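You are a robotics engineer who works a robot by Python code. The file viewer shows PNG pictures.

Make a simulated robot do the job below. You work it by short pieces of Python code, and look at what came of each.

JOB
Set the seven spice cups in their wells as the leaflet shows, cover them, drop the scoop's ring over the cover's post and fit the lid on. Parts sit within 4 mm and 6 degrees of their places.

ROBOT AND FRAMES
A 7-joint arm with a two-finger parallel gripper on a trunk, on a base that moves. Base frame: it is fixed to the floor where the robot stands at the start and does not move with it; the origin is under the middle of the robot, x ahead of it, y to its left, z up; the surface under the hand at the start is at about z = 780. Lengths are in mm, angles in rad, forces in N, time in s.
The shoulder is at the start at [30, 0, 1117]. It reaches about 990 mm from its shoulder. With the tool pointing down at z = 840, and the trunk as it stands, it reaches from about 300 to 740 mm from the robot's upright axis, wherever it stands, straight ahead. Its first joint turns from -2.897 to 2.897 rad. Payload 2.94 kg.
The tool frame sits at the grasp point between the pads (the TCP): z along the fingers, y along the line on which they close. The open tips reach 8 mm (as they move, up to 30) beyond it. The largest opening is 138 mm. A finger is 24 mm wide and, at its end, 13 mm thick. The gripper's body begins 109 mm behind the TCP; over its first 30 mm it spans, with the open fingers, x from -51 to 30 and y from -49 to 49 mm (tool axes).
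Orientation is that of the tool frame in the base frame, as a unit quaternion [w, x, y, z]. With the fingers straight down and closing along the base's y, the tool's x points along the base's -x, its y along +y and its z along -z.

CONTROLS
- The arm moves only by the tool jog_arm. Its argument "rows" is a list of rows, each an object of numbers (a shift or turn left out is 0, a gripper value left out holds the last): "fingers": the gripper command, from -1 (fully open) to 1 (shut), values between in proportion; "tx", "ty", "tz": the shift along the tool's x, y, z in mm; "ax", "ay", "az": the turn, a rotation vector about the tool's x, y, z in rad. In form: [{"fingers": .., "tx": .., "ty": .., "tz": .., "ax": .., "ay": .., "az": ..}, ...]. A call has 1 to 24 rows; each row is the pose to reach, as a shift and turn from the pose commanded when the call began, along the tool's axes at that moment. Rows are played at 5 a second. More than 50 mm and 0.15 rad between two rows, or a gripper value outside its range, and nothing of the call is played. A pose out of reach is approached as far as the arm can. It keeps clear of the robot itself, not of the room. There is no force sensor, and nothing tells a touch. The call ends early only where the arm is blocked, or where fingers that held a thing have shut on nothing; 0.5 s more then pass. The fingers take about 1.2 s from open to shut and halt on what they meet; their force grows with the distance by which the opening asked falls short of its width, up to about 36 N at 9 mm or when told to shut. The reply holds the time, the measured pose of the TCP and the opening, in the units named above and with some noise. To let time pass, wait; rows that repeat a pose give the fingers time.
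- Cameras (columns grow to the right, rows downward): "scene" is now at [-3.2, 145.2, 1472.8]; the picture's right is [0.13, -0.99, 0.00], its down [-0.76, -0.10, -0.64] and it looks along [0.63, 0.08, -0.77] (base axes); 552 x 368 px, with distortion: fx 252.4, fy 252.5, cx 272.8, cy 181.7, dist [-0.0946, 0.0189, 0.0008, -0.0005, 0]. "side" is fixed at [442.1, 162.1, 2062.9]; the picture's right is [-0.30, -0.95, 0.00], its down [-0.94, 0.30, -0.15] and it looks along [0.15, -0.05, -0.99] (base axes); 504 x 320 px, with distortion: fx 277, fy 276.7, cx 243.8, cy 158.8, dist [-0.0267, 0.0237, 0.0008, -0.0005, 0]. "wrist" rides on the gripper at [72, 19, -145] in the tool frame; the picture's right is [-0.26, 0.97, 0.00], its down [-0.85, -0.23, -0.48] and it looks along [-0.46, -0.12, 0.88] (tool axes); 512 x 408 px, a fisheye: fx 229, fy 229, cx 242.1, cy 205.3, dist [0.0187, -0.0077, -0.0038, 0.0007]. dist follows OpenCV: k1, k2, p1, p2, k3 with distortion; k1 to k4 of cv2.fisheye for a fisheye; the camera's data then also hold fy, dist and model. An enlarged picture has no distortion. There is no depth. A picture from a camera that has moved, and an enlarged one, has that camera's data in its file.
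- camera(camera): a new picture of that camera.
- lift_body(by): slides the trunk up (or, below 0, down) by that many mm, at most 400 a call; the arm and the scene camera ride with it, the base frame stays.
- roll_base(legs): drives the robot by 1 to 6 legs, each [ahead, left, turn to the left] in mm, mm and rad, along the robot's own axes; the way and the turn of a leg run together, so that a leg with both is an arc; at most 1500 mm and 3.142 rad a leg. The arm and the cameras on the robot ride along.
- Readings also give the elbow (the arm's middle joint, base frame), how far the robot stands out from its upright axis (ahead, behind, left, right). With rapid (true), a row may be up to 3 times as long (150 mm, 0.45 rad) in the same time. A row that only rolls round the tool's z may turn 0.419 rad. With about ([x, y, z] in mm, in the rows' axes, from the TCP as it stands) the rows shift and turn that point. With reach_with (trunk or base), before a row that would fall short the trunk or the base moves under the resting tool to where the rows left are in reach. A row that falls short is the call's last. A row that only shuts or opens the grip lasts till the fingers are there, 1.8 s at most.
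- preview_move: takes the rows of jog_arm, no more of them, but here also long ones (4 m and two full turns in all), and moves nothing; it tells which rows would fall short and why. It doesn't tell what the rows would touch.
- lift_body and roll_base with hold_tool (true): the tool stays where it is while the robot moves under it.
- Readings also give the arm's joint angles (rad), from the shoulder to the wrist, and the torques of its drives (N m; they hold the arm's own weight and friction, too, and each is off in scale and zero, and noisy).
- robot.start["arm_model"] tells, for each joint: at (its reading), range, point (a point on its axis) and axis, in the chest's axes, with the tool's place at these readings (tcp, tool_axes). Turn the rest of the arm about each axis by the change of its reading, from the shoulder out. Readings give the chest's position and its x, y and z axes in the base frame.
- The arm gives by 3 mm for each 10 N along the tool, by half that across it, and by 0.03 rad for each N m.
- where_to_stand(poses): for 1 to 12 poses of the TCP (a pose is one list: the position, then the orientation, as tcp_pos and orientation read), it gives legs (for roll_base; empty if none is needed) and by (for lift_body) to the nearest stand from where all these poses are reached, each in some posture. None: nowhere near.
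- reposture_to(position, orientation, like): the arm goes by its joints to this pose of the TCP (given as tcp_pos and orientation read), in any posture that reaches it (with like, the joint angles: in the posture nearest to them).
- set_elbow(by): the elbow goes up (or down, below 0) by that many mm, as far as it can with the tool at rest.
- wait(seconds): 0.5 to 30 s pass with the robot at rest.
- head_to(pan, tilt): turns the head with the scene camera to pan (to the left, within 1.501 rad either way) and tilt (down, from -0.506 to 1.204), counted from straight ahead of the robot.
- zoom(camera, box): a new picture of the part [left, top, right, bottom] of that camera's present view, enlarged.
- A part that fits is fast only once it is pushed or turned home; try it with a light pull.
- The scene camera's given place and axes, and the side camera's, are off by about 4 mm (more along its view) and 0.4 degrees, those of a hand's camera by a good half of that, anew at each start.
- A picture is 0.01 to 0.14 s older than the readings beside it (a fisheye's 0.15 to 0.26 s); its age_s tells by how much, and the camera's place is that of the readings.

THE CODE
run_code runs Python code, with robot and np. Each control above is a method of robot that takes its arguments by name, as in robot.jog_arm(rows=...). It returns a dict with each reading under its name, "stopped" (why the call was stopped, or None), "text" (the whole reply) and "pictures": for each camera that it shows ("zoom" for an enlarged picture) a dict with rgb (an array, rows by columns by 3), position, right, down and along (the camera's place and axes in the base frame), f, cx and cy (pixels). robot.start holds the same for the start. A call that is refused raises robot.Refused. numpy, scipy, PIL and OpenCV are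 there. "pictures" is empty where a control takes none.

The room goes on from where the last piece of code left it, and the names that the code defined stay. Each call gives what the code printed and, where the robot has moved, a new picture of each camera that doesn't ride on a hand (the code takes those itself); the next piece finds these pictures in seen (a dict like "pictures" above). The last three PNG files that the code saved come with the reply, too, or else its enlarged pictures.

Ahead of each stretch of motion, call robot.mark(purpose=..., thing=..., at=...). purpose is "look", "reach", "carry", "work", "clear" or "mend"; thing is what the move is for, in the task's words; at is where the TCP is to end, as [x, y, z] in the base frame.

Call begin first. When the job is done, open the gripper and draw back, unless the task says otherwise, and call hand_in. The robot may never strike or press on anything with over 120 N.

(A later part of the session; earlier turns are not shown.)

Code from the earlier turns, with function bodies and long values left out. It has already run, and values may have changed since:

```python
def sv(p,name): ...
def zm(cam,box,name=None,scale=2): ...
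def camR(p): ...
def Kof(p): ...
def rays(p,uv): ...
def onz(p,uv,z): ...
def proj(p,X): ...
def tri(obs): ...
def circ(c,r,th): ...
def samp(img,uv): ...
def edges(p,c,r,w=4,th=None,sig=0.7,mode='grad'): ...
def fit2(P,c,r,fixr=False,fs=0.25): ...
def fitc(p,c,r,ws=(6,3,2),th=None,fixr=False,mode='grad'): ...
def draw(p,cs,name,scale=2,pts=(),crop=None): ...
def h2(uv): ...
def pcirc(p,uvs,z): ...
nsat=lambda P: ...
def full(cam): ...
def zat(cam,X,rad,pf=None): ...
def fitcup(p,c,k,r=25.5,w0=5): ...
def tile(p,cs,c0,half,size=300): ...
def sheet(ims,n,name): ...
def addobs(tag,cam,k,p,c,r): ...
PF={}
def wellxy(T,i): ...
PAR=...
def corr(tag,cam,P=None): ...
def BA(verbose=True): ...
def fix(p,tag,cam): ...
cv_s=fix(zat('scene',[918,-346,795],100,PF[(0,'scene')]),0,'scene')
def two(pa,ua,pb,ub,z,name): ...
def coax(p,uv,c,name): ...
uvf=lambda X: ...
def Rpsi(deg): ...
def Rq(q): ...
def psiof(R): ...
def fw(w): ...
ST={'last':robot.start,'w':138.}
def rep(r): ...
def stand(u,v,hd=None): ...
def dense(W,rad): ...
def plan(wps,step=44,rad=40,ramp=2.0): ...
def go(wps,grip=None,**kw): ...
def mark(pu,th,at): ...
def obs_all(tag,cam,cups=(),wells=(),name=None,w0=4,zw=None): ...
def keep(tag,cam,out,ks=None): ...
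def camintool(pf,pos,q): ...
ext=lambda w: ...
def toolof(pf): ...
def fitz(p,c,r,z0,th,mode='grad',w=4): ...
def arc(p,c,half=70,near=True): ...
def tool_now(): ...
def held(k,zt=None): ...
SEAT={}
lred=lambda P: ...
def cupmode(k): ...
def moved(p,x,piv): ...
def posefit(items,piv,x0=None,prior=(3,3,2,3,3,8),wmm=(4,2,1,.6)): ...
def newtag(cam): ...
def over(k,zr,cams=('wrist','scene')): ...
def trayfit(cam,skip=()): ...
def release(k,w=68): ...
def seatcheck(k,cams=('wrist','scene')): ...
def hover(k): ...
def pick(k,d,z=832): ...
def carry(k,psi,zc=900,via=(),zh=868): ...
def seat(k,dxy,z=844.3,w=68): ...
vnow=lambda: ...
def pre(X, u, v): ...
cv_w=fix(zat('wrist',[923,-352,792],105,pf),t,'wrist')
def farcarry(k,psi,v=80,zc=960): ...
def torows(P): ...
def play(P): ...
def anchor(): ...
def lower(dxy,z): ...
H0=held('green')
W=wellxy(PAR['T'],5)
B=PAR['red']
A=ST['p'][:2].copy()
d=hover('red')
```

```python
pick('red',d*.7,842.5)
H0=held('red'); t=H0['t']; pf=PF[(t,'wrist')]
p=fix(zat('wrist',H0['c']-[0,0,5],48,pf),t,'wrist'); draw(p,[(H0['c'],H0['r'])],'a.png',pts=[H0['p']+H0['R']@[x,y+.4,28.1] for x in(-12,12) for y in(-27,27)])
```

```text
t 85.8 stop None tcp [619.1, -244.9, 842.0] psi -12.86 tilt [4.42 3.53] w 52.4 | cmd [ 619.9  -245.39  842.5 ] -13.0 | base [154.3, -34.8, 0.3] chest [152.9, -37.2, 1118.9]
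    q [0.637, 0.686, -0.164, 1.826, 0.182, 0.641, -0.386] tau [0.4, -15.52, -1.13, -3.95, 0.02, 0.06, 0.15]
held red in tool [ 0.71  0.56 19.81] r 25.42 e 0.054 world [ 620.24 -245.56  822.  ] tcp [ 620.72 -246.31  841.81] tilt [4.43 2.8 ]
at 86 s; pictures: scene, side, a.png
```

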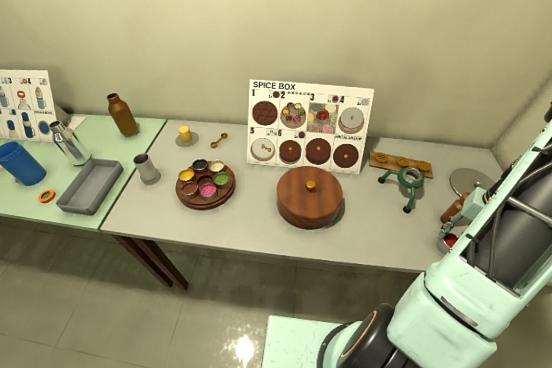

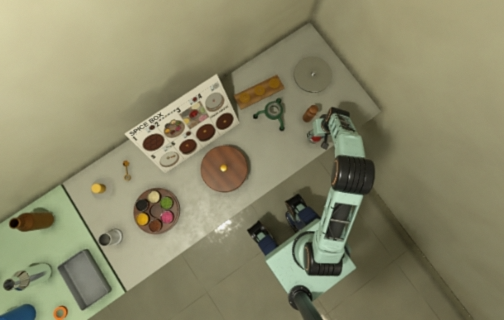

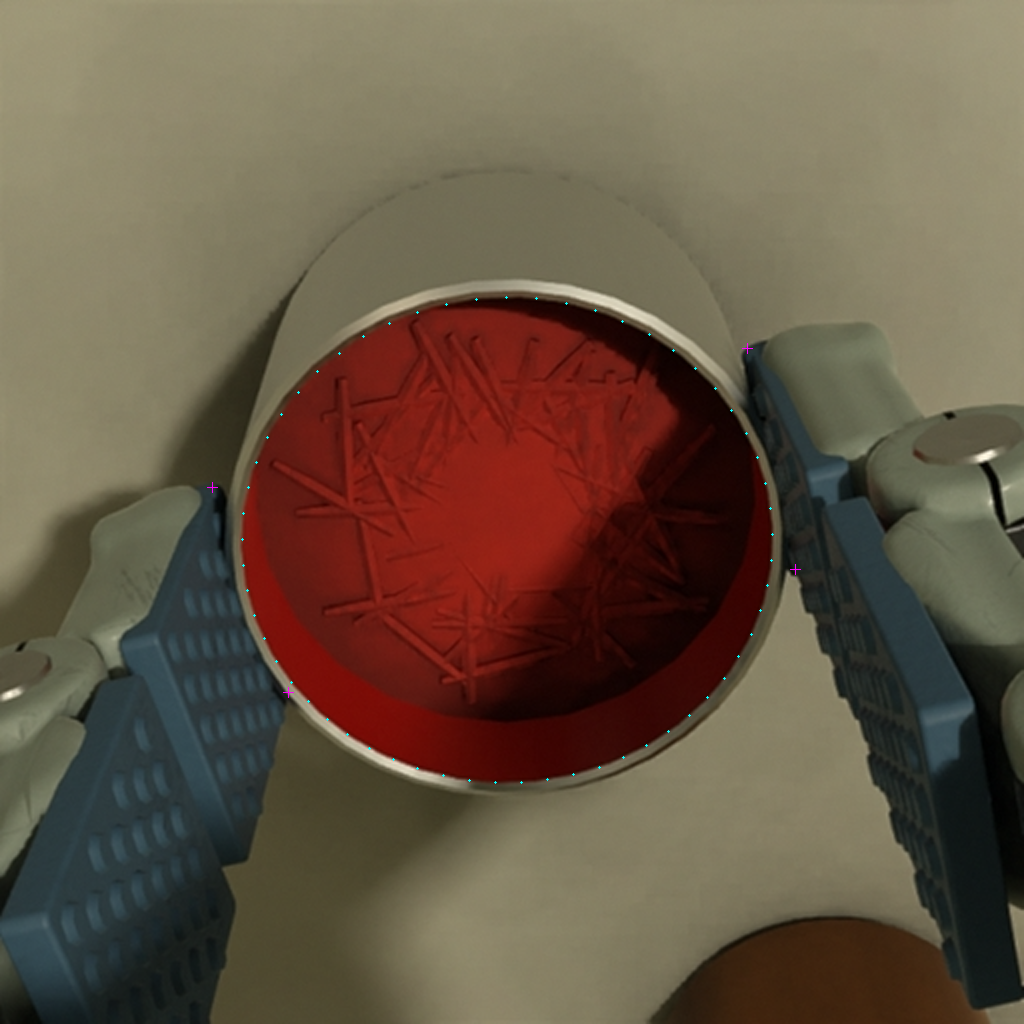

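```python
W=wellxy(PAR['T'],6); mark('carry','red spice cup',[*W,863]); A=ST['p'][:2].copy(); W=W-[.3,.6]
P=plan([[*A,962,-8],[*(A*.35+W*.65),966,28],[*W,935,47],[*W,878]],rad=30,step=44,ramp=2.5); print(len(P))
play(P)
o=over('red',859)
```

```text
25
t 88.9 stop None tcp [569.1, 142.5, 964.4] psi 19.00 tilt [-3.29 -4.61] w 52.4 | cmd [569.26 142.3  965.01] 19.1 | base [154.3, -34.8, 0.3] chest [153.0, -37.4, 1118.9]
    q [-0.042, 0.309, 0.086, 2.007, -0.04, 0.827, 0.122] tau [0.21, -12.22, 0.48, -4.59, 0.02, -0.09, 0.18]
t 91.7 stop None tcp [516.5, 548.1, 878.4] psi 46.88 tilt [0.24 4.46] w 52.4 | cmd [516.39 547.09 878.  ] 47.0 | base [154.2, -34.9, 0.3] chest [152.9, -37.2, 1119.0]
    q [-0.642, 1.07, 0.223, 0.934, -0.211, 1.152, 0.319] tau [0.28, -21.76, 1.2, -5.47, -0.01, -0.06, 0.17]
wrist tray fit [ 1.21 -1.18  2.51 -4.79  3.38 -0.59] 0.76 627
  rim-well at z 859 [0.26 0.18] r 25.59 e 0.039 | by radius [-0.21 -0.13] z 860.2
scene tray fit [ 0.16 -0.17  0.05  0.21  1.    0.56] 0.66 540
  rim-well at z 859 [-0.63 -0.62] r 25.31 e 0.060 | by radius [0.88 1.04] z 856.7
  triangulated [0.88 0.79] z 856.9 [0.19 0.19]
at 92 s; pictures: scene, side, a.png
```

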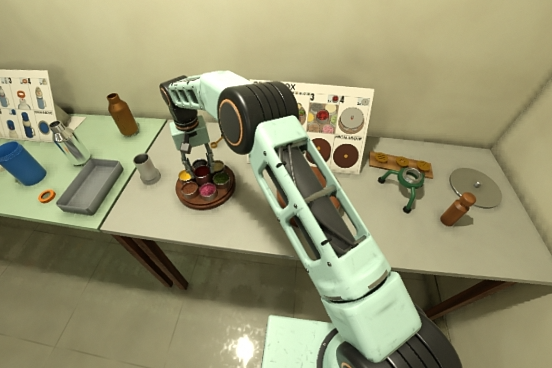

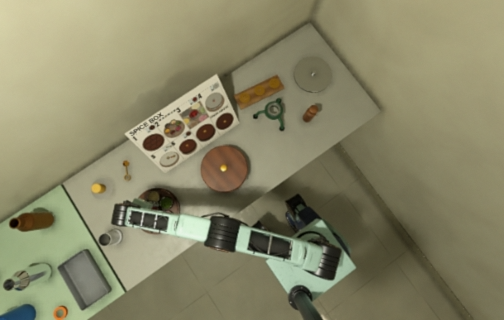

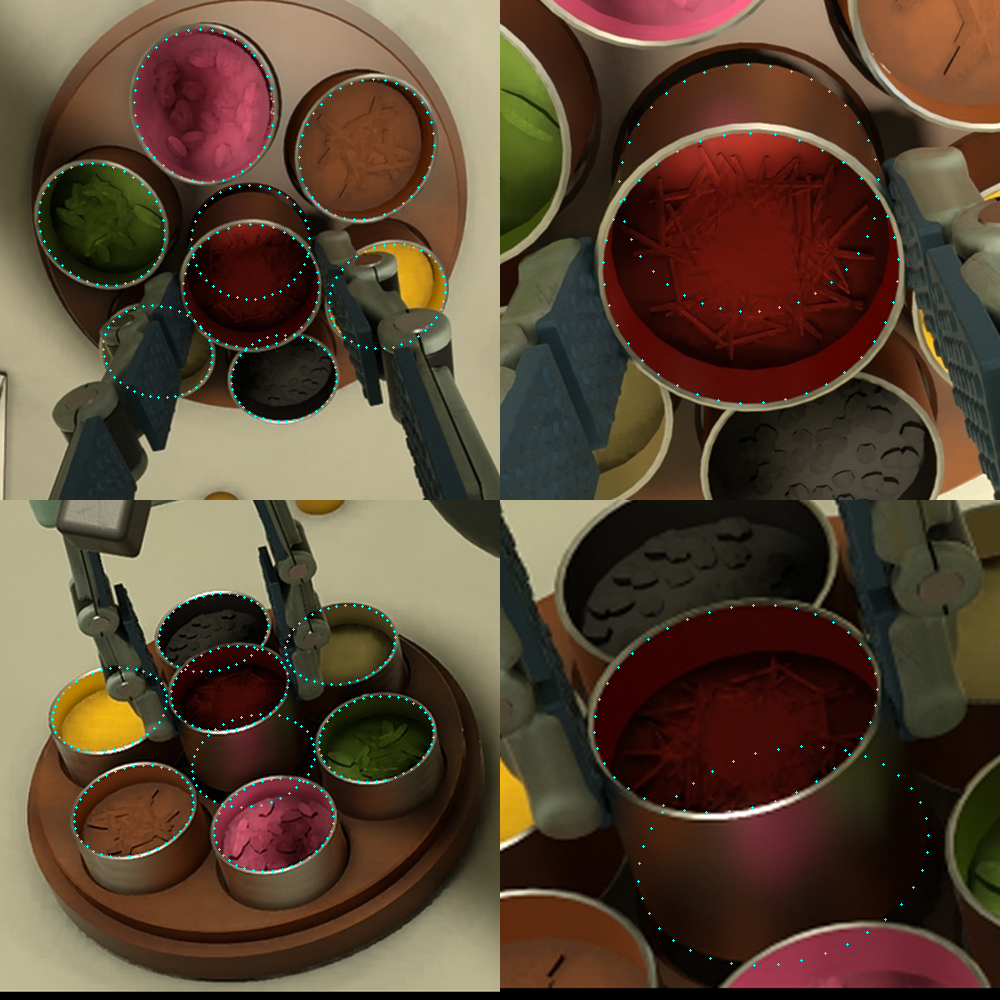

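```python
g=ST['p'][:2]+[-.2,0]
play([[*g,z,47,44] for z in (876,872,868,865,863,862.4)])
o=over('red',843)
```

```text
t 93.0 stop None tcp [517.2, 546.9, 863.5] psi 46.88 tilt [1.28 7.09] w 52.4 | cmd [516.19 547.09 862.4 ] 47.0 | base [154.3, -34.9, 0.3] chest [152.8, -37.4, 1119.0]
    q [-0.642, 1.089, 0.22, 0.939, -0.215, 1.127, 0.321] tau [-0.44, -19.93, 1.05, -5.14, 0.04, -0.06, 0.19]
wrist tray fit [ 0.88 -0.64  0.04 -4.08  3.88  0.14] 0.82 678
  rim-well at z 843 [0.76 0.21] r 25.72 e 0.031 | by radius [-0.02 -0.31] z 845.1
scene tray fit [ 0.11 -0.3   0.07 -0.21  0.85  0.31] 0.69 563
  rim-well at z 843 [1.07 0.01] r 25.39 e 0.041 | by radius [1.24 0.2 ] z 842.7
  triangulated [0.93 0.12] z 843.0 [0.19 0.19]
at 93 s; pictures: scene, side, a.png
```

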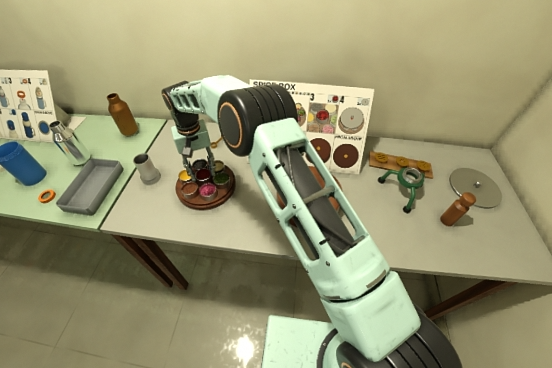

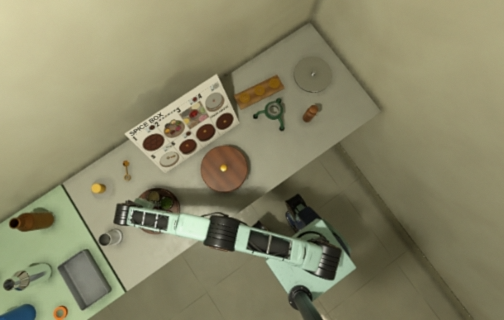

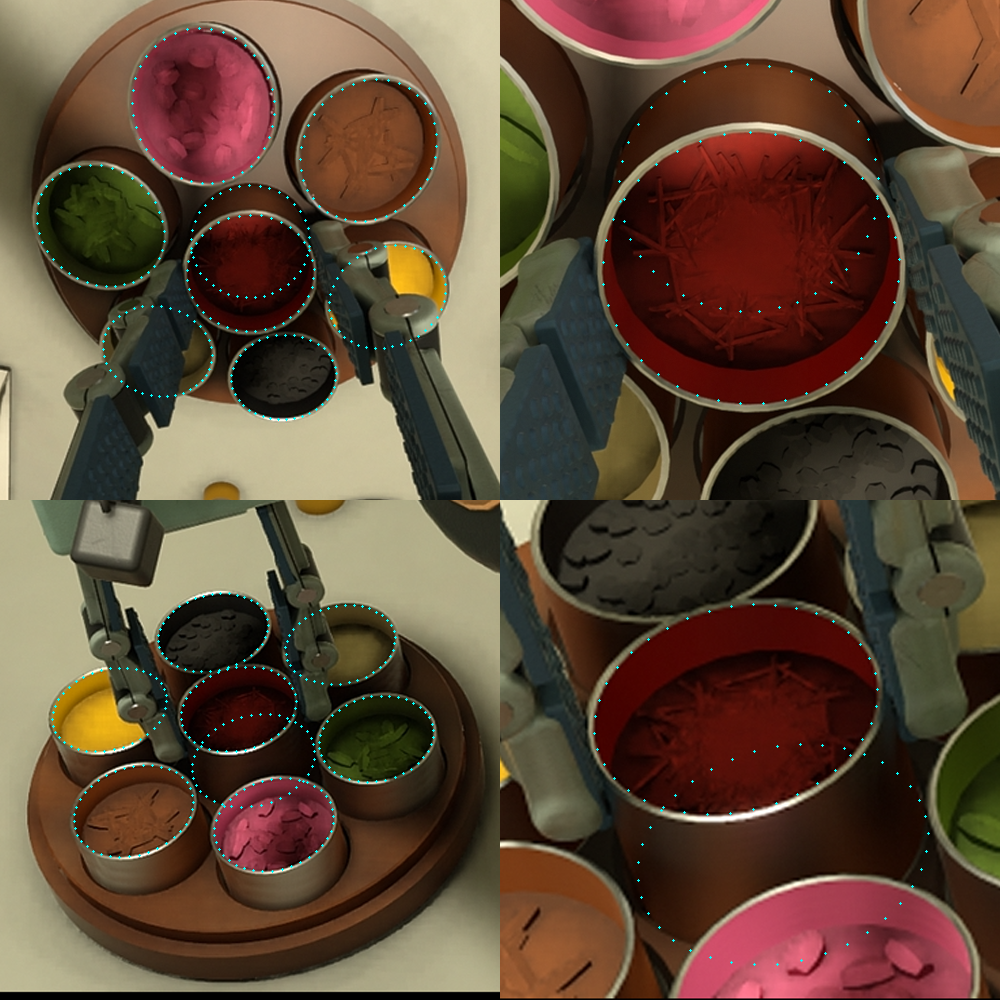

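```python
mark('clear','red spice cup',ST['p'])
play([[*ST['p'],47,w] for w in (50,54,61)])
o=seatcheck('red')
```

```text
t 94.0 stop None tcp [517.2, 546.9, 863.2] psi 46.88 tilt [0. 0.] w 60.3 | cmd [516.19 547.09 862.4 ] 47.0 | base [154.3, -34.9, 0.3] chest [153.7, -37.3, 1116.4]
    q [-0.644, 1.096, 0.22, 0.927, -0.213, 1.14, 0.321] tau [-0.11, -19.97, 1.57, -4.67, 0.17, -0.14, 0.16]
wrist tray fit [ 0.87 -0.26 -0.29 -9.71  0.37 -1.98] 0.59 480
  rim-well at z 834 [ 0.17 -0.36] r 25.43 e 0.041 | by radius [ 0.08 -0.41] z 834.2
scene tray fit [-1.36 -2.08  2.51 -3.92  3.23  1.13] 0.47 378
  rim-well at z 834 [ 0.27 -0.35] r 25.28 e 0.055 | by radius [2.19 1.76] z 830.9
  triangulated [ 0.22 -0.4 ] z 834.0 [0.05 0.05]
at 94 s; pictures: scene, side, a.png
```

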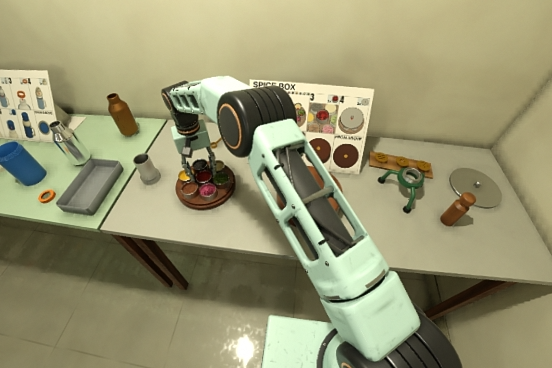

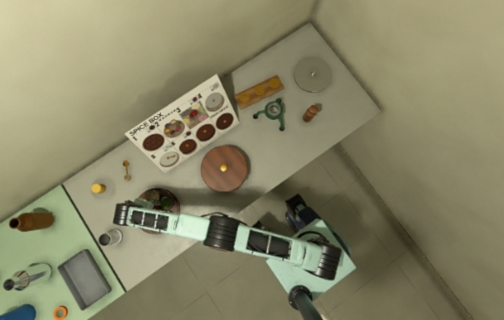

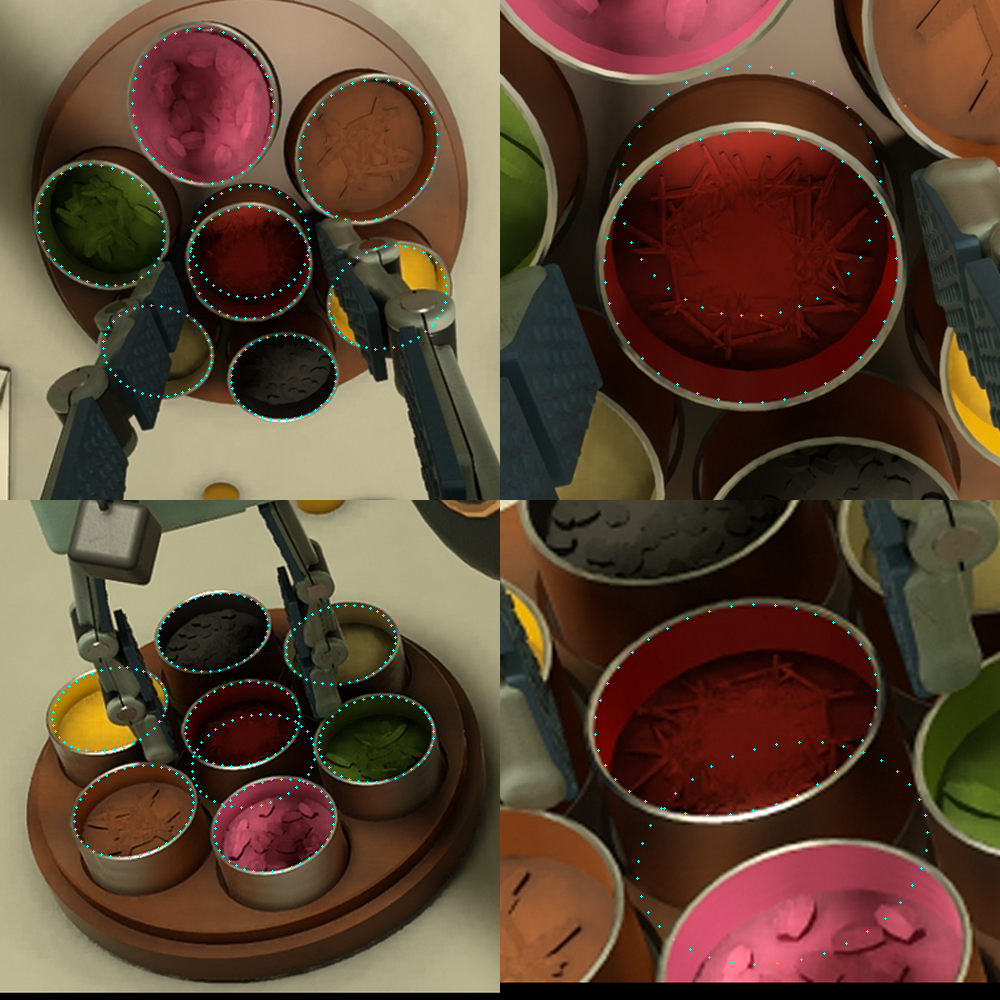

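```python
cs_=fix({**cv_s,**{k:PF[(0,'scene')][k] for k in('position','right','down','along')}},0,'scene')
cov=two(cs_,[(203,345),(420,205),(700,264),(886,490),(670,615),(810,587),(300,487)],cv_w,[(216,440),(300,235),(520,154),(800,262),(978,580),(400,778),(620,866)],790,'cover')
pt_,_=coax(cv_w,[(532,585),(565,557),(605,595),(574,627)],cov,'post top'); coax(cv_w,[(600,523),(630,530),(649,560)],cov,'post base')
COV=(cov[:2]+pt_[:2])/2
mark('reach','cover',[*COV,823])
A=ST['p'][:2].copy(); B=pre(COV,134,-370)
go([[*A,915,47,60],[*B,970,10,42]],rad=35,step=47)
stand(134,-370); anchor()
t,pf=newtag('wrist'); p=fix(zat('wrist',[*COV,805],30,pf),t,'wrist'); draw(p,[([*COV,pt_[2]],8.5),([*COV,cov[2]],10)],'a.png'); draw(pf,[],'b.png'); pcv=p
t,pf=newtag('side'); p=fix(zat('side',[*PAR['T'][:2],825],115,pf),t,'side'); draw(p,[([*SEAT[k],834],25.4) for k in SEAT],'c.png')
```

```text
cover [ 923.21 -352.5   789.79] [0.28 0.28] 93.59 92.54
post top [ 923.05 -352.76  812.52] 8.62
post base [ 923.26 -352.43  785.78] 8.85
t 98.2 stop None tcp [840.2, -75.3, 967.6] psi 9.87 tilt [3.81 2.34] w 43.8 | cmd [839.5  -75.15 970.  ] 10.0 | base [154.3, -34.8, 0.3] chest [153.8, -37.0, 1116.5]
    q [0.396, 0.944, 0.049, 0.899, -0.038, 1.297, -0.23] tau [-0.09, -20.88, -0.13, -5.58, -0.08, -0.09, 0.22]
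t 101.5 stop None tcp [923.2, -353.0, 969.8] psi 9.98 tilt [3.81 2.34] w 43.8 | cmd [ 923.2 -353.   969.8] 10.0 | base [236.8, -318.4, 0.302] chest [237.5, -315.1, 1118.0]
    q [0.396, 0.944, 0.049, 0.899, -0.038, 1.297, -0.23] tau [-0.1, -20.68, -0.26, -5.71, -0.05, -0.07, 0.16]
    stand [ 131.53 -374.37]
anchor [ 922.89 -352.58  969.34] 10.040107693825753 [4.16 2.2 ]
at 101 s; pictures: scene, side, a.png, b.png, c.png
```

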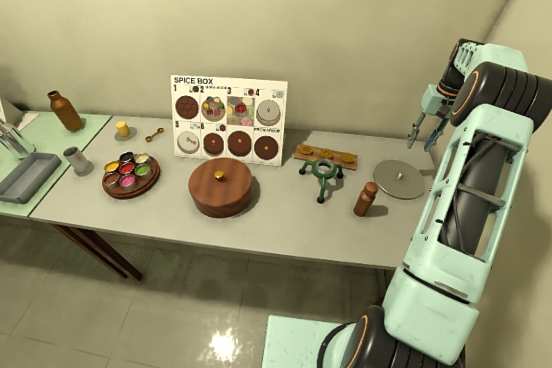

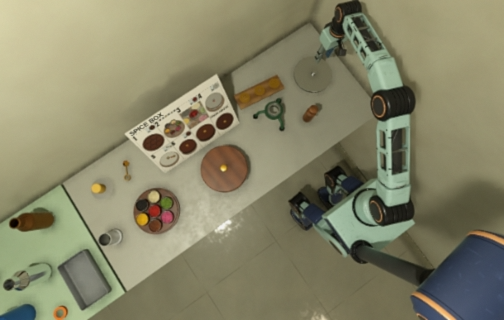

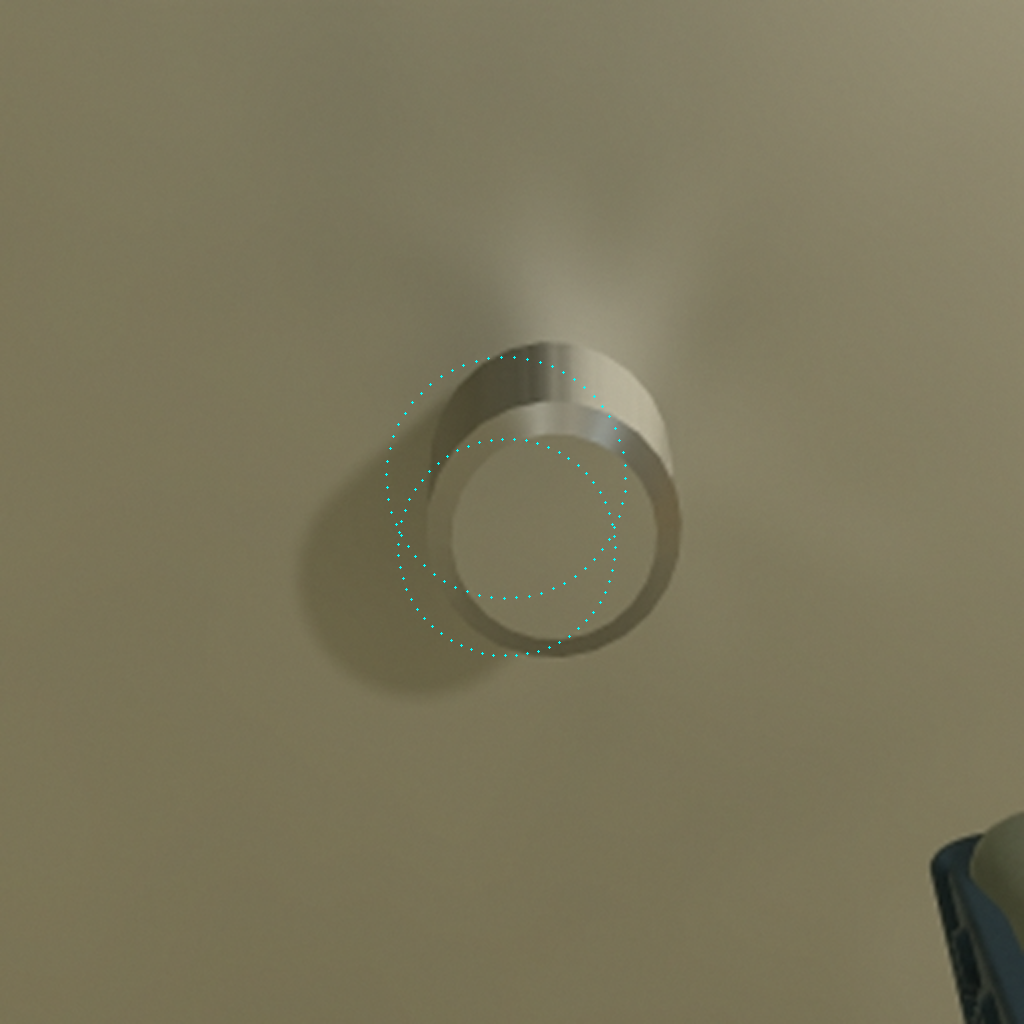

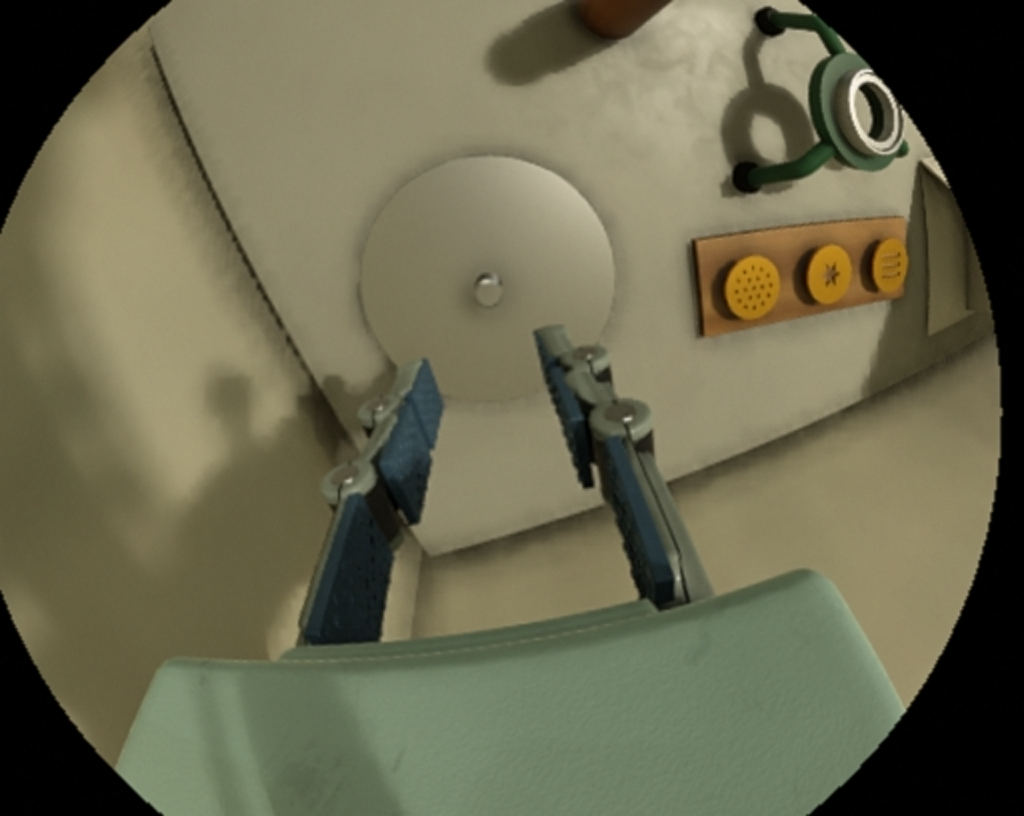

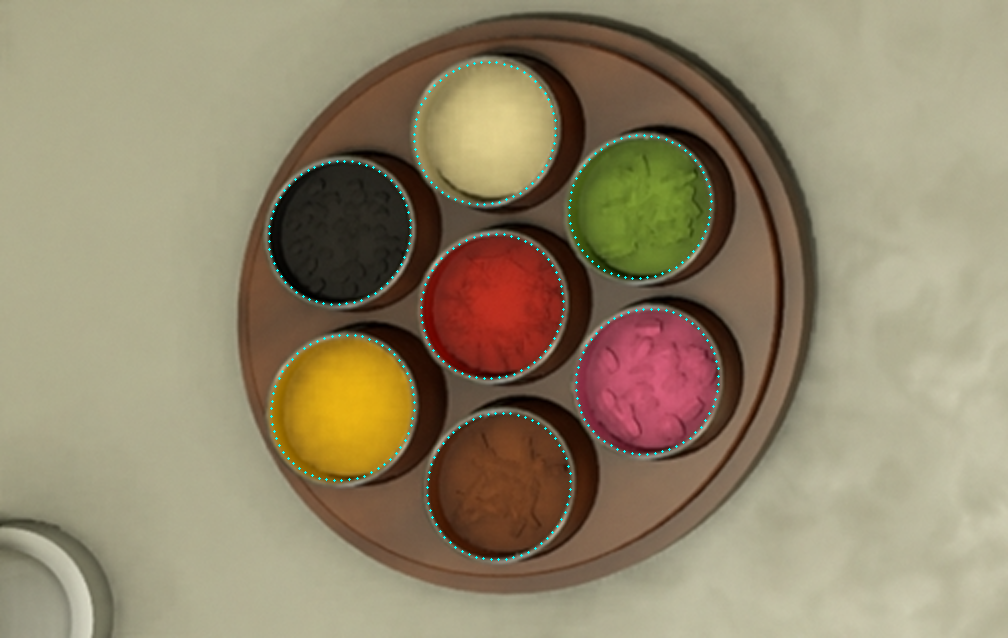

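```python
print(pcirc(pcv,[(452,535),(553,433),(657,535),(555,639)],812.5))
def goe(wps,**kw):
    P=plan(wps,**kw); P=np.vstack([P[:-1],P[-1]+(P[-2]-P[-1])*.12,P[-1]]); return play(P)
goe([[*(COV+[0,1]),850,10,40]],step=40)
t,pf=newtag('wrist'); p_,R_=toolof(pf); print(p_,R_[:2,2]*1000)
pcv=fix(zat('wrist',[*COV,803],26,pf),t,'wrist'); draw(pcv,[],'a.png')
t,pf=newtag('scene'); pcs=fix(zat('scene',[*COV,808],30,pf),t,'scene'); draw(pcs,[],'b.png',pts=[p_+R_@[12,y,29.3] for y in(-20,20)])
pcs2=fix(zat('scene',[*COV,790],90,pf),t,'scene'); draw(pcs2,[],'c.png')
```

```text
(array([ 922.62, -348.82,  812.5 ]), np.float64(8.045217796316576))
t 103.0 stop None tcp [925.0, -352.4, 849.8] psi 9.98 tilt [-0.17  1.99] w 40.4 | cmd [ 923.13 -351.63  850.  ] 10.0 | base [236.8, -318.6, 0.302] chest [237.7, -315.4, 1118.0]
    q [0.393, 1.084, 0.042, 0.976, -0.04, 1.084, -0.227] tau [0.12, -20.75, 0.24, -5.57, 0.03, 0.02, 0.15]
[ 924.09 -352.56  850.12] [-0.88  0.32]
at 103 s; pictures: scene, side, a.png, b.png, c.png
```

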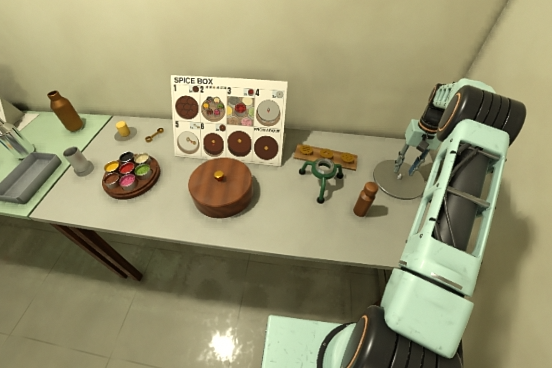

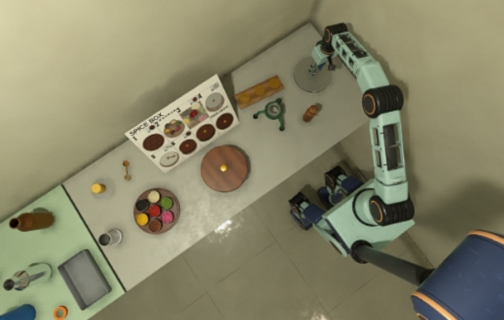

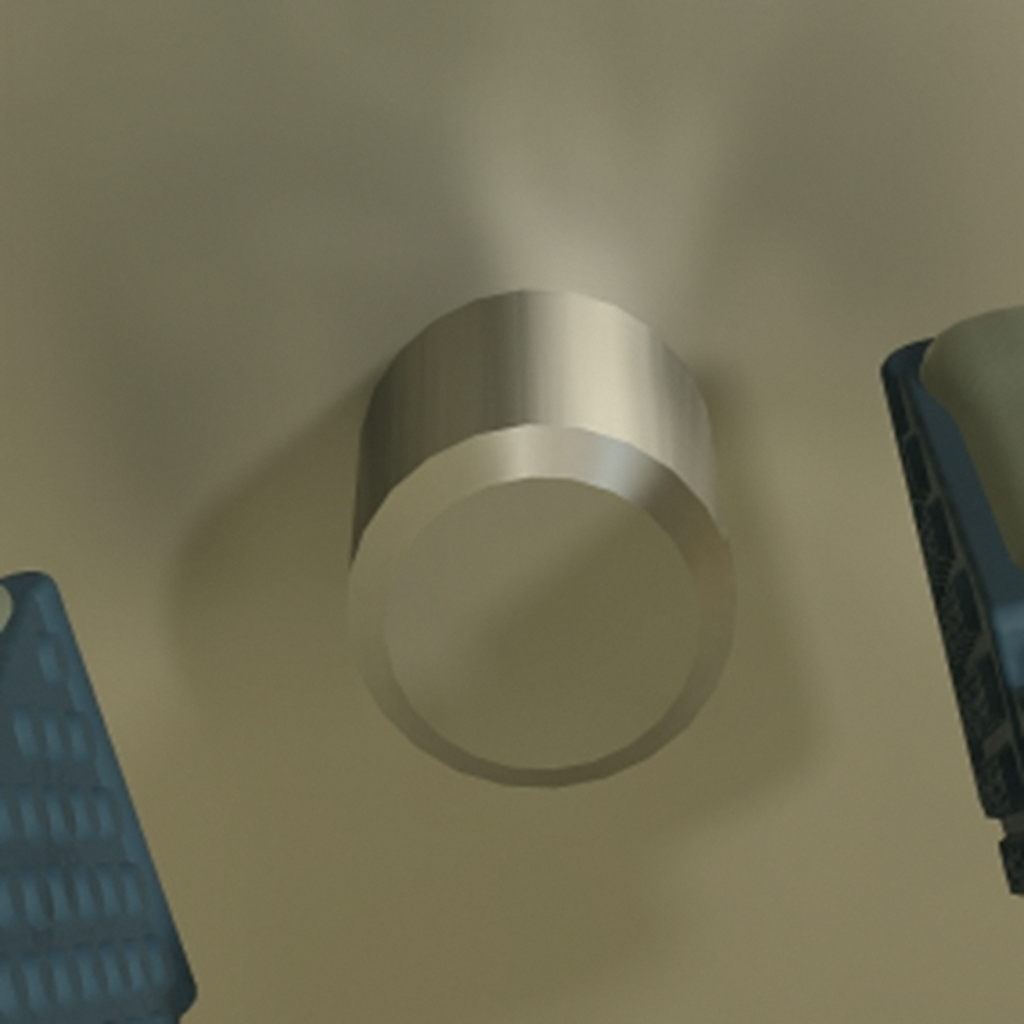

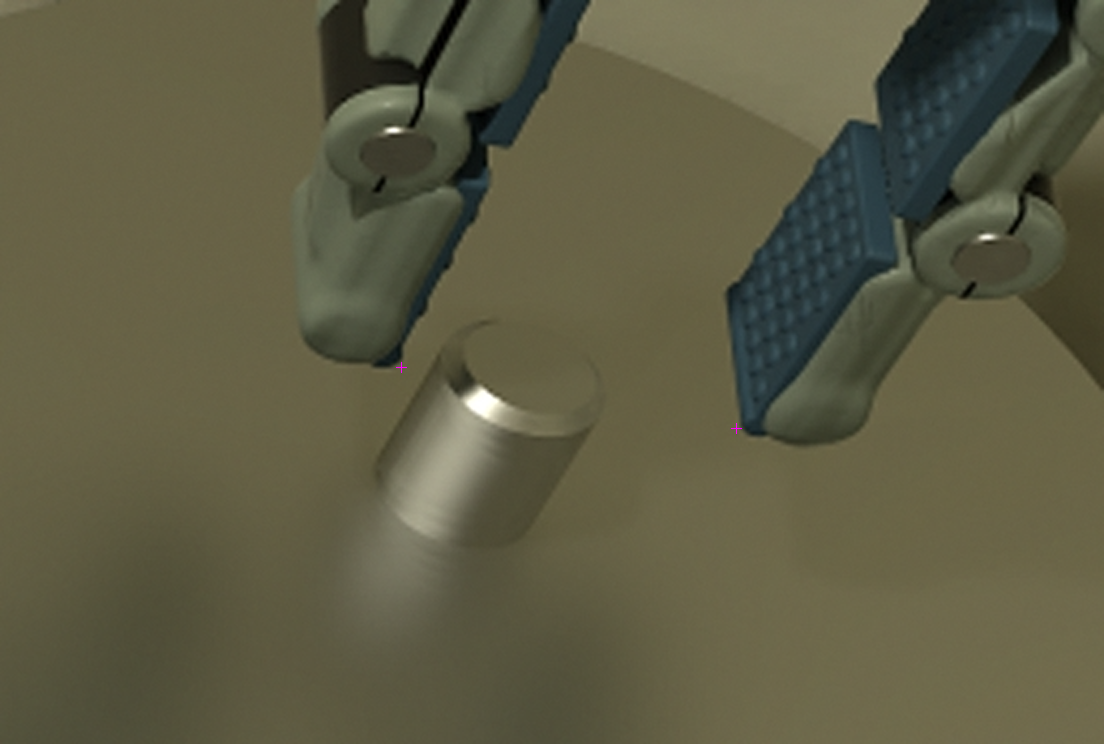

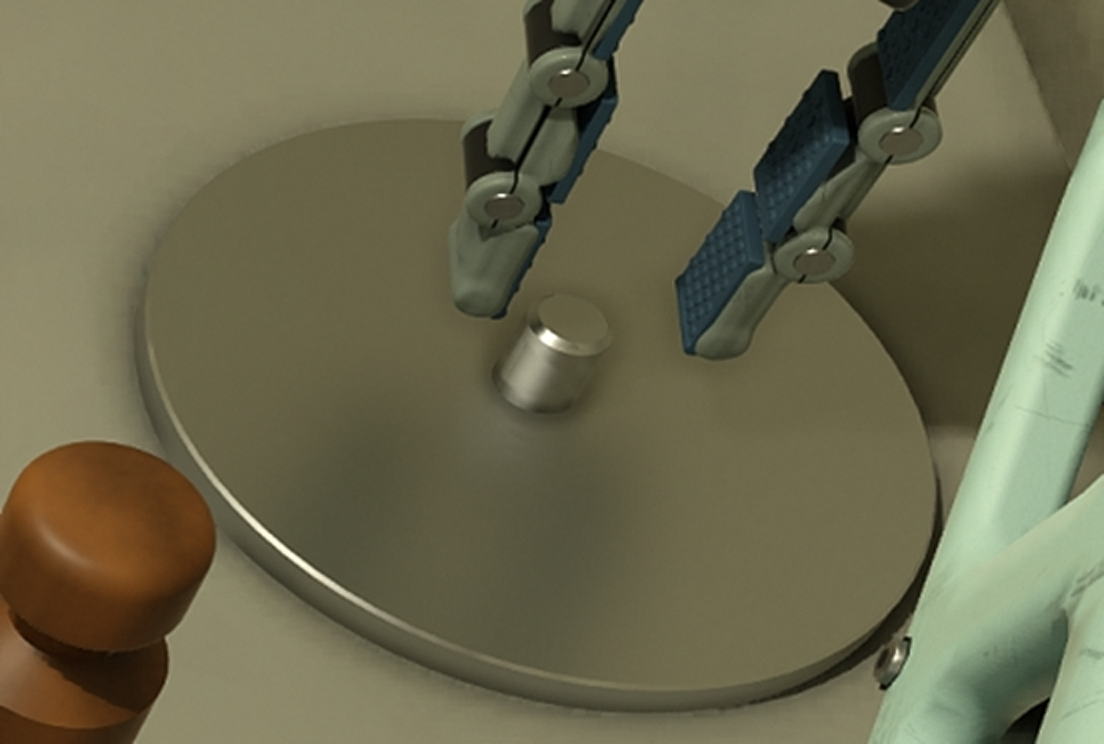

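```python
for z in (812,813,814):
    c,r=pcirc(pcv,[(385,620),(543,477),(699,620),(543,769),(430,727),(640,510)],z); print(c,r,R_.T@(c-p_))
c,r=pcirc(pcv,[(385,620),(543,477),(699,620),(543,769),(430,727),(640,510)],814)
coax(pcv,[(348,600),(543,423),(736,600),(543,787),(400,728),(670,468)],c,'chamfer'); coax(pcv,[(360,430),(410,340),(533,289),(660,338),(710,425)],c,'base')
c,r=pcirc(pcs2,[(145,310),(210,180),(390,119),(690,188),(880,345),(937,500),(860,640),(660,688),(400,620),(215,485)],790); print('top',c,r)
coax(pcs2,[(137,345),(230,530),(400,652),(640,712),(800,690),(943,520)],c,'bottom')
coax(pcs,[(376,472),(400,520),(470,546),(520,535)],c,'post base'); coax(pcs,[(441,365),(470,412),(545,437),(603,392),(490,318)],c,'post chamfer')
```

```text
[ 924.72 -351.04  812.  ] 8.063278224979033 [-0.92  1.36 38.12]
[ 924.31 -351.02  813.  ] 8.019061941518762 [-0.51  1.45 37.12]
[ 923.89 -351.    814.  ] 7.974845658131401 [-0.11  1.55 36.12]
chamfer [ 923.9  -350.94  811.74] 9.98
base [ 923.89 -351.06  789.94] 10.02
top [ 922.47 -351.14  790.  ] 93.07228455837516
bottom [ 922.13 -352.56  784.84] 95.53
post base [ 922.46 -351.18  790.29] 9.62
post chamfer [ 922.48 -351.08  812.46] 10.05
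at 103 s; pictures: none, as the robot has not moved
```

```python
g=ST['p'][:2]+(Rpsi(10)@[0.1,1.1,0])[:2]
r=go([[*g,823.5]],grip=0,step=20)
assert 15<r['gripper_width']<23
pg,Rg_cov,pf=tool_now(); print(pg,Rg_cov[:2,2]*1000)
t,pf=newtag('wrist'); cvg=fix(zat('wrist',pg+[0,0,-33],100,pf),t,'wrist'); draw(cvg,[([*pg[:2],790],93)],'c.png')
Tc=PAR['T'][:2]; mark('carry','cover',[*Tc,871])
B=pre(Tc,139,365)
go([[*g,992],[*B,992,17]],rad=30,step=38)
p_,R_,pf=tool_now(); t,pf=newtag('wrist'); p=fix(zat('wrist',p_+[0,0,-33],100,pf),t,'wrist'); draw(p,[(p_-[0,0,33.3],93)],'a.png')
t,pf=newtag('scene'); p=fix(zat('scene',p_-[0,0,33],100,pf),t,'scene'); draw(p,[(p_-[0,0,33.3],93)],'b.png')
```

```text
t 104.8 stop None tcp [924.5, -351.8, 823.0] psi 10.10 tilt [-0.18  1.99] w 20.1 | cmd [ 922.84 -350.57  823.5 ] 10.0 | base [236.8, -318.6, 0.302] chest [237.7, -315.5, 1118.0]
    q [0.391, 1.124, 0.042, 0.977, -0.04, 1.042, -0.225] tau [-0.13, -21.26, 0.03, -5.41, 0.03, 0.04, 0.21]
[ 922.62 -350.8   822.07] [-0.08  2.35]
t 108.1 stop None tcp [728.3, -160.5, 989.8] psi 16.80 tilt [-2.56  3.67] w 20.1 | cmd [ 729.13 -160.54  992.  ] 17.0 | base [236.8, -318.6, 0.302] chest [237.8, -315.4, 1118.0]
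    q [0.086, 0.421, 0.11, 1.754, -0.051, 0.97, 0.054] tau [0.6, -14.01, 0.56, -5.95, 0.09, 0.14, 0.1]
at 108 s; pictures: scene, side, c.png, a.png, b.png
```

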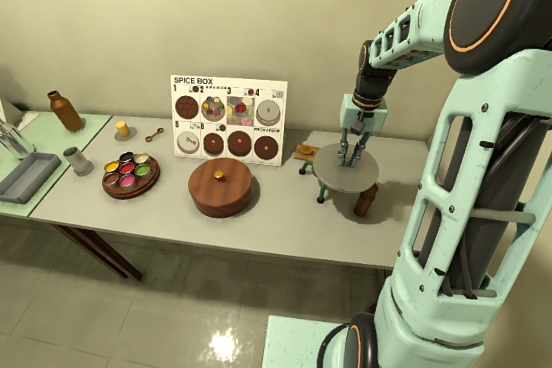

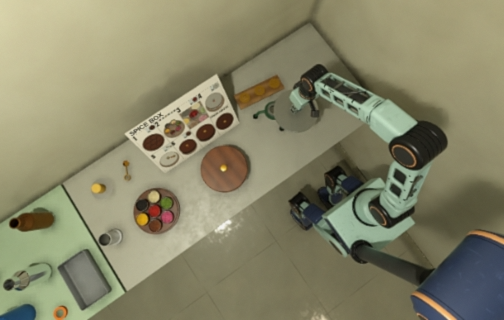

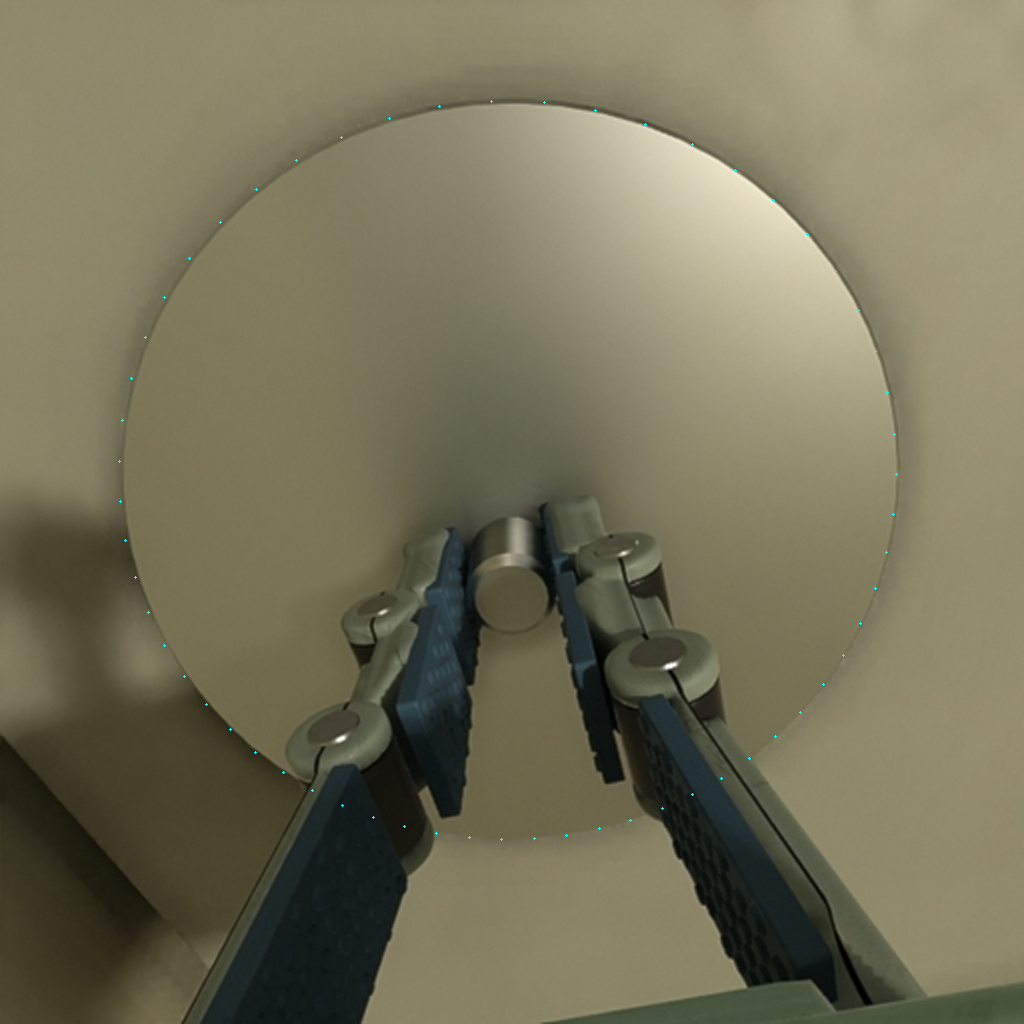

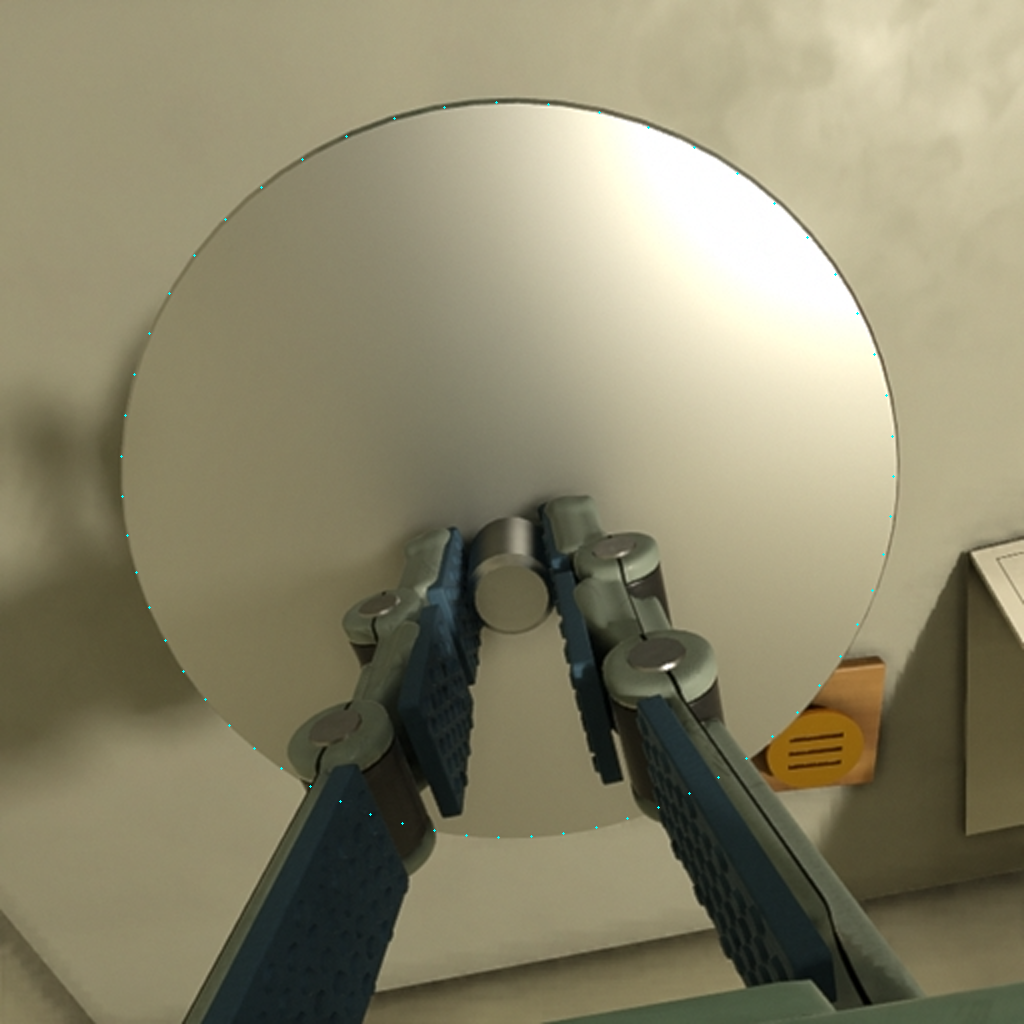

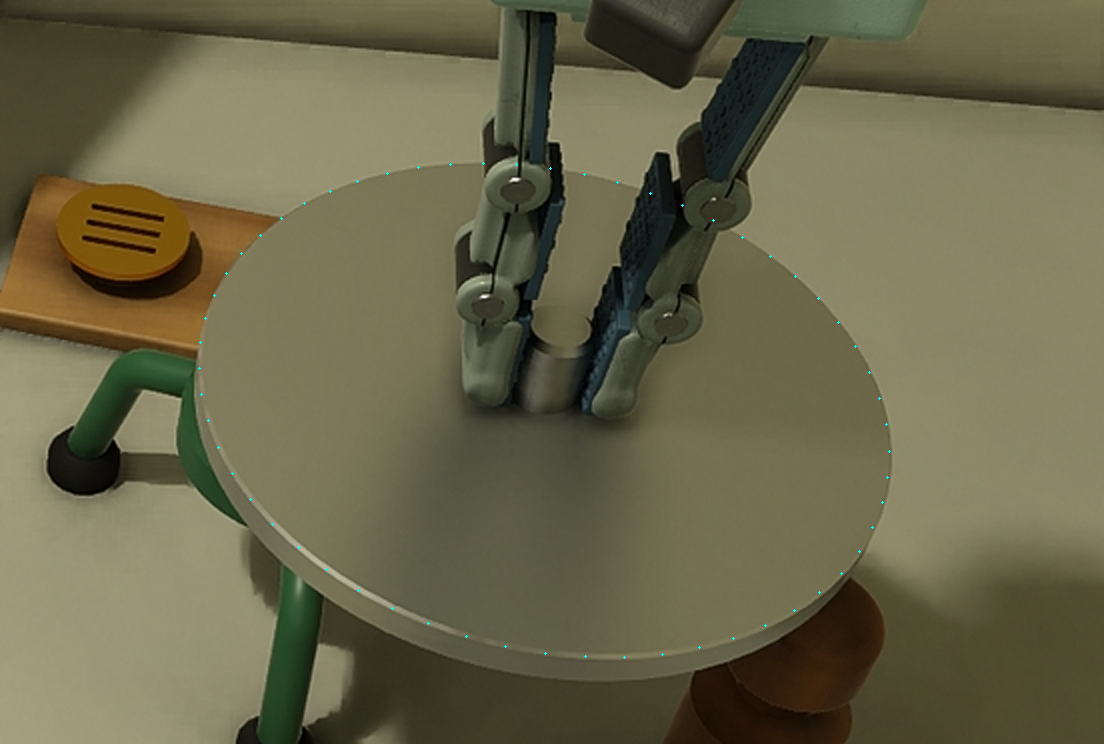

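```python
stand(139,365); anchor()
get,cs,x,t=trayfit('scene'); big=get(np.r_[Tc,810],115)
# exact radii of the tray's own edges, for later fits
print('step',fitz(big,Tc,103.5,800,arc(big,np.r_[Tc,0],75),lambda P:-lred(P),3)); print('top',fitz(big,Tc,96.7,810,arc(big,np.r_[Tc,0],75),lambda P:-lred(P),3)); print('foot',fitz(big,Tc,97.5,800,arc(big,np.r_[Tc,0],70),lred,3))
draw(big,cs,'c.png'); tray_big=big
goe([[*Tc,884,17]],step=35)
t,pf=newtag('scene'); ps=fix(zat('scene',[*Tc,830],115,pf),t,'scene'); draw(ps,[([*Tc,851],93),([*Tc,800],103.5)],'a.png')
t,pf=newtag('wrist'); pw=fix(zat('wrist',[*Tc,830],115,pf),t,'wrist'); draw(pw,[([*Tc,851],93),([*Tc,800],103.5)],'b.png'); print(toolof(pf)[0],toolof(pf)[1][:2,2]*1000)
```

```text
t 115.0 stop None tcp [515.1, 549.6, 990.3] psi 16.80 tilt [-2.56  3.67] w 20.1 | cmd [515.1 549.6 990.3] 16.8 | base [23.4, 392.7, 0.302] chest [24.3, 394.4, 1117.8]
    q [0.087, 0.421, 0.11, 1.752, -0.051, 0.972, 0.052] tau [0.43, -14.39, 0.48, -5.55, 0.1, 0.04, 0.1]
    stand [139.   368.02]
anchor [514.92 550.1  990.1 ] 16.821594948365995 [-2.59  2.69]
scene tray fit [  0.95  -0.46  -0.09 -11.14 -10.64  -9.11] 0.45 371
step (np.float64(797.3510952874653), np.float64(102.6582494510679), np.float64(0.1170412575498716))
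top (np.float64(807.9828819395602), np.float64(96.72468772341718), np.float64(0.09551357667493932))
foot (np.float64(799.0966942953644), np.float64(96.30176499414141), np.float64(0.057505128432623565))
t 116.6 stop None tcp [515.6, 549.4, 885.3] psi 16.68 tilt [-6.23  1.11] w 20.1 | cmd [516.69 547.69 884.  ] 17.0 | base [23.4, 392.8, 0.302] chest [24.1, 394.6, 1117.8]
    q [0.075, 0.595, 0.091, 1.826, -0.072, 0.726, 0.065] tau [0.19, -15.47, 0.16, -4.53, -0.01, -0.1, 0.11]
[517.01 548.89 885.38] [-3.1   2.22]
at 117 s; pictures: scene, side, c.png, a.png, b.png
```

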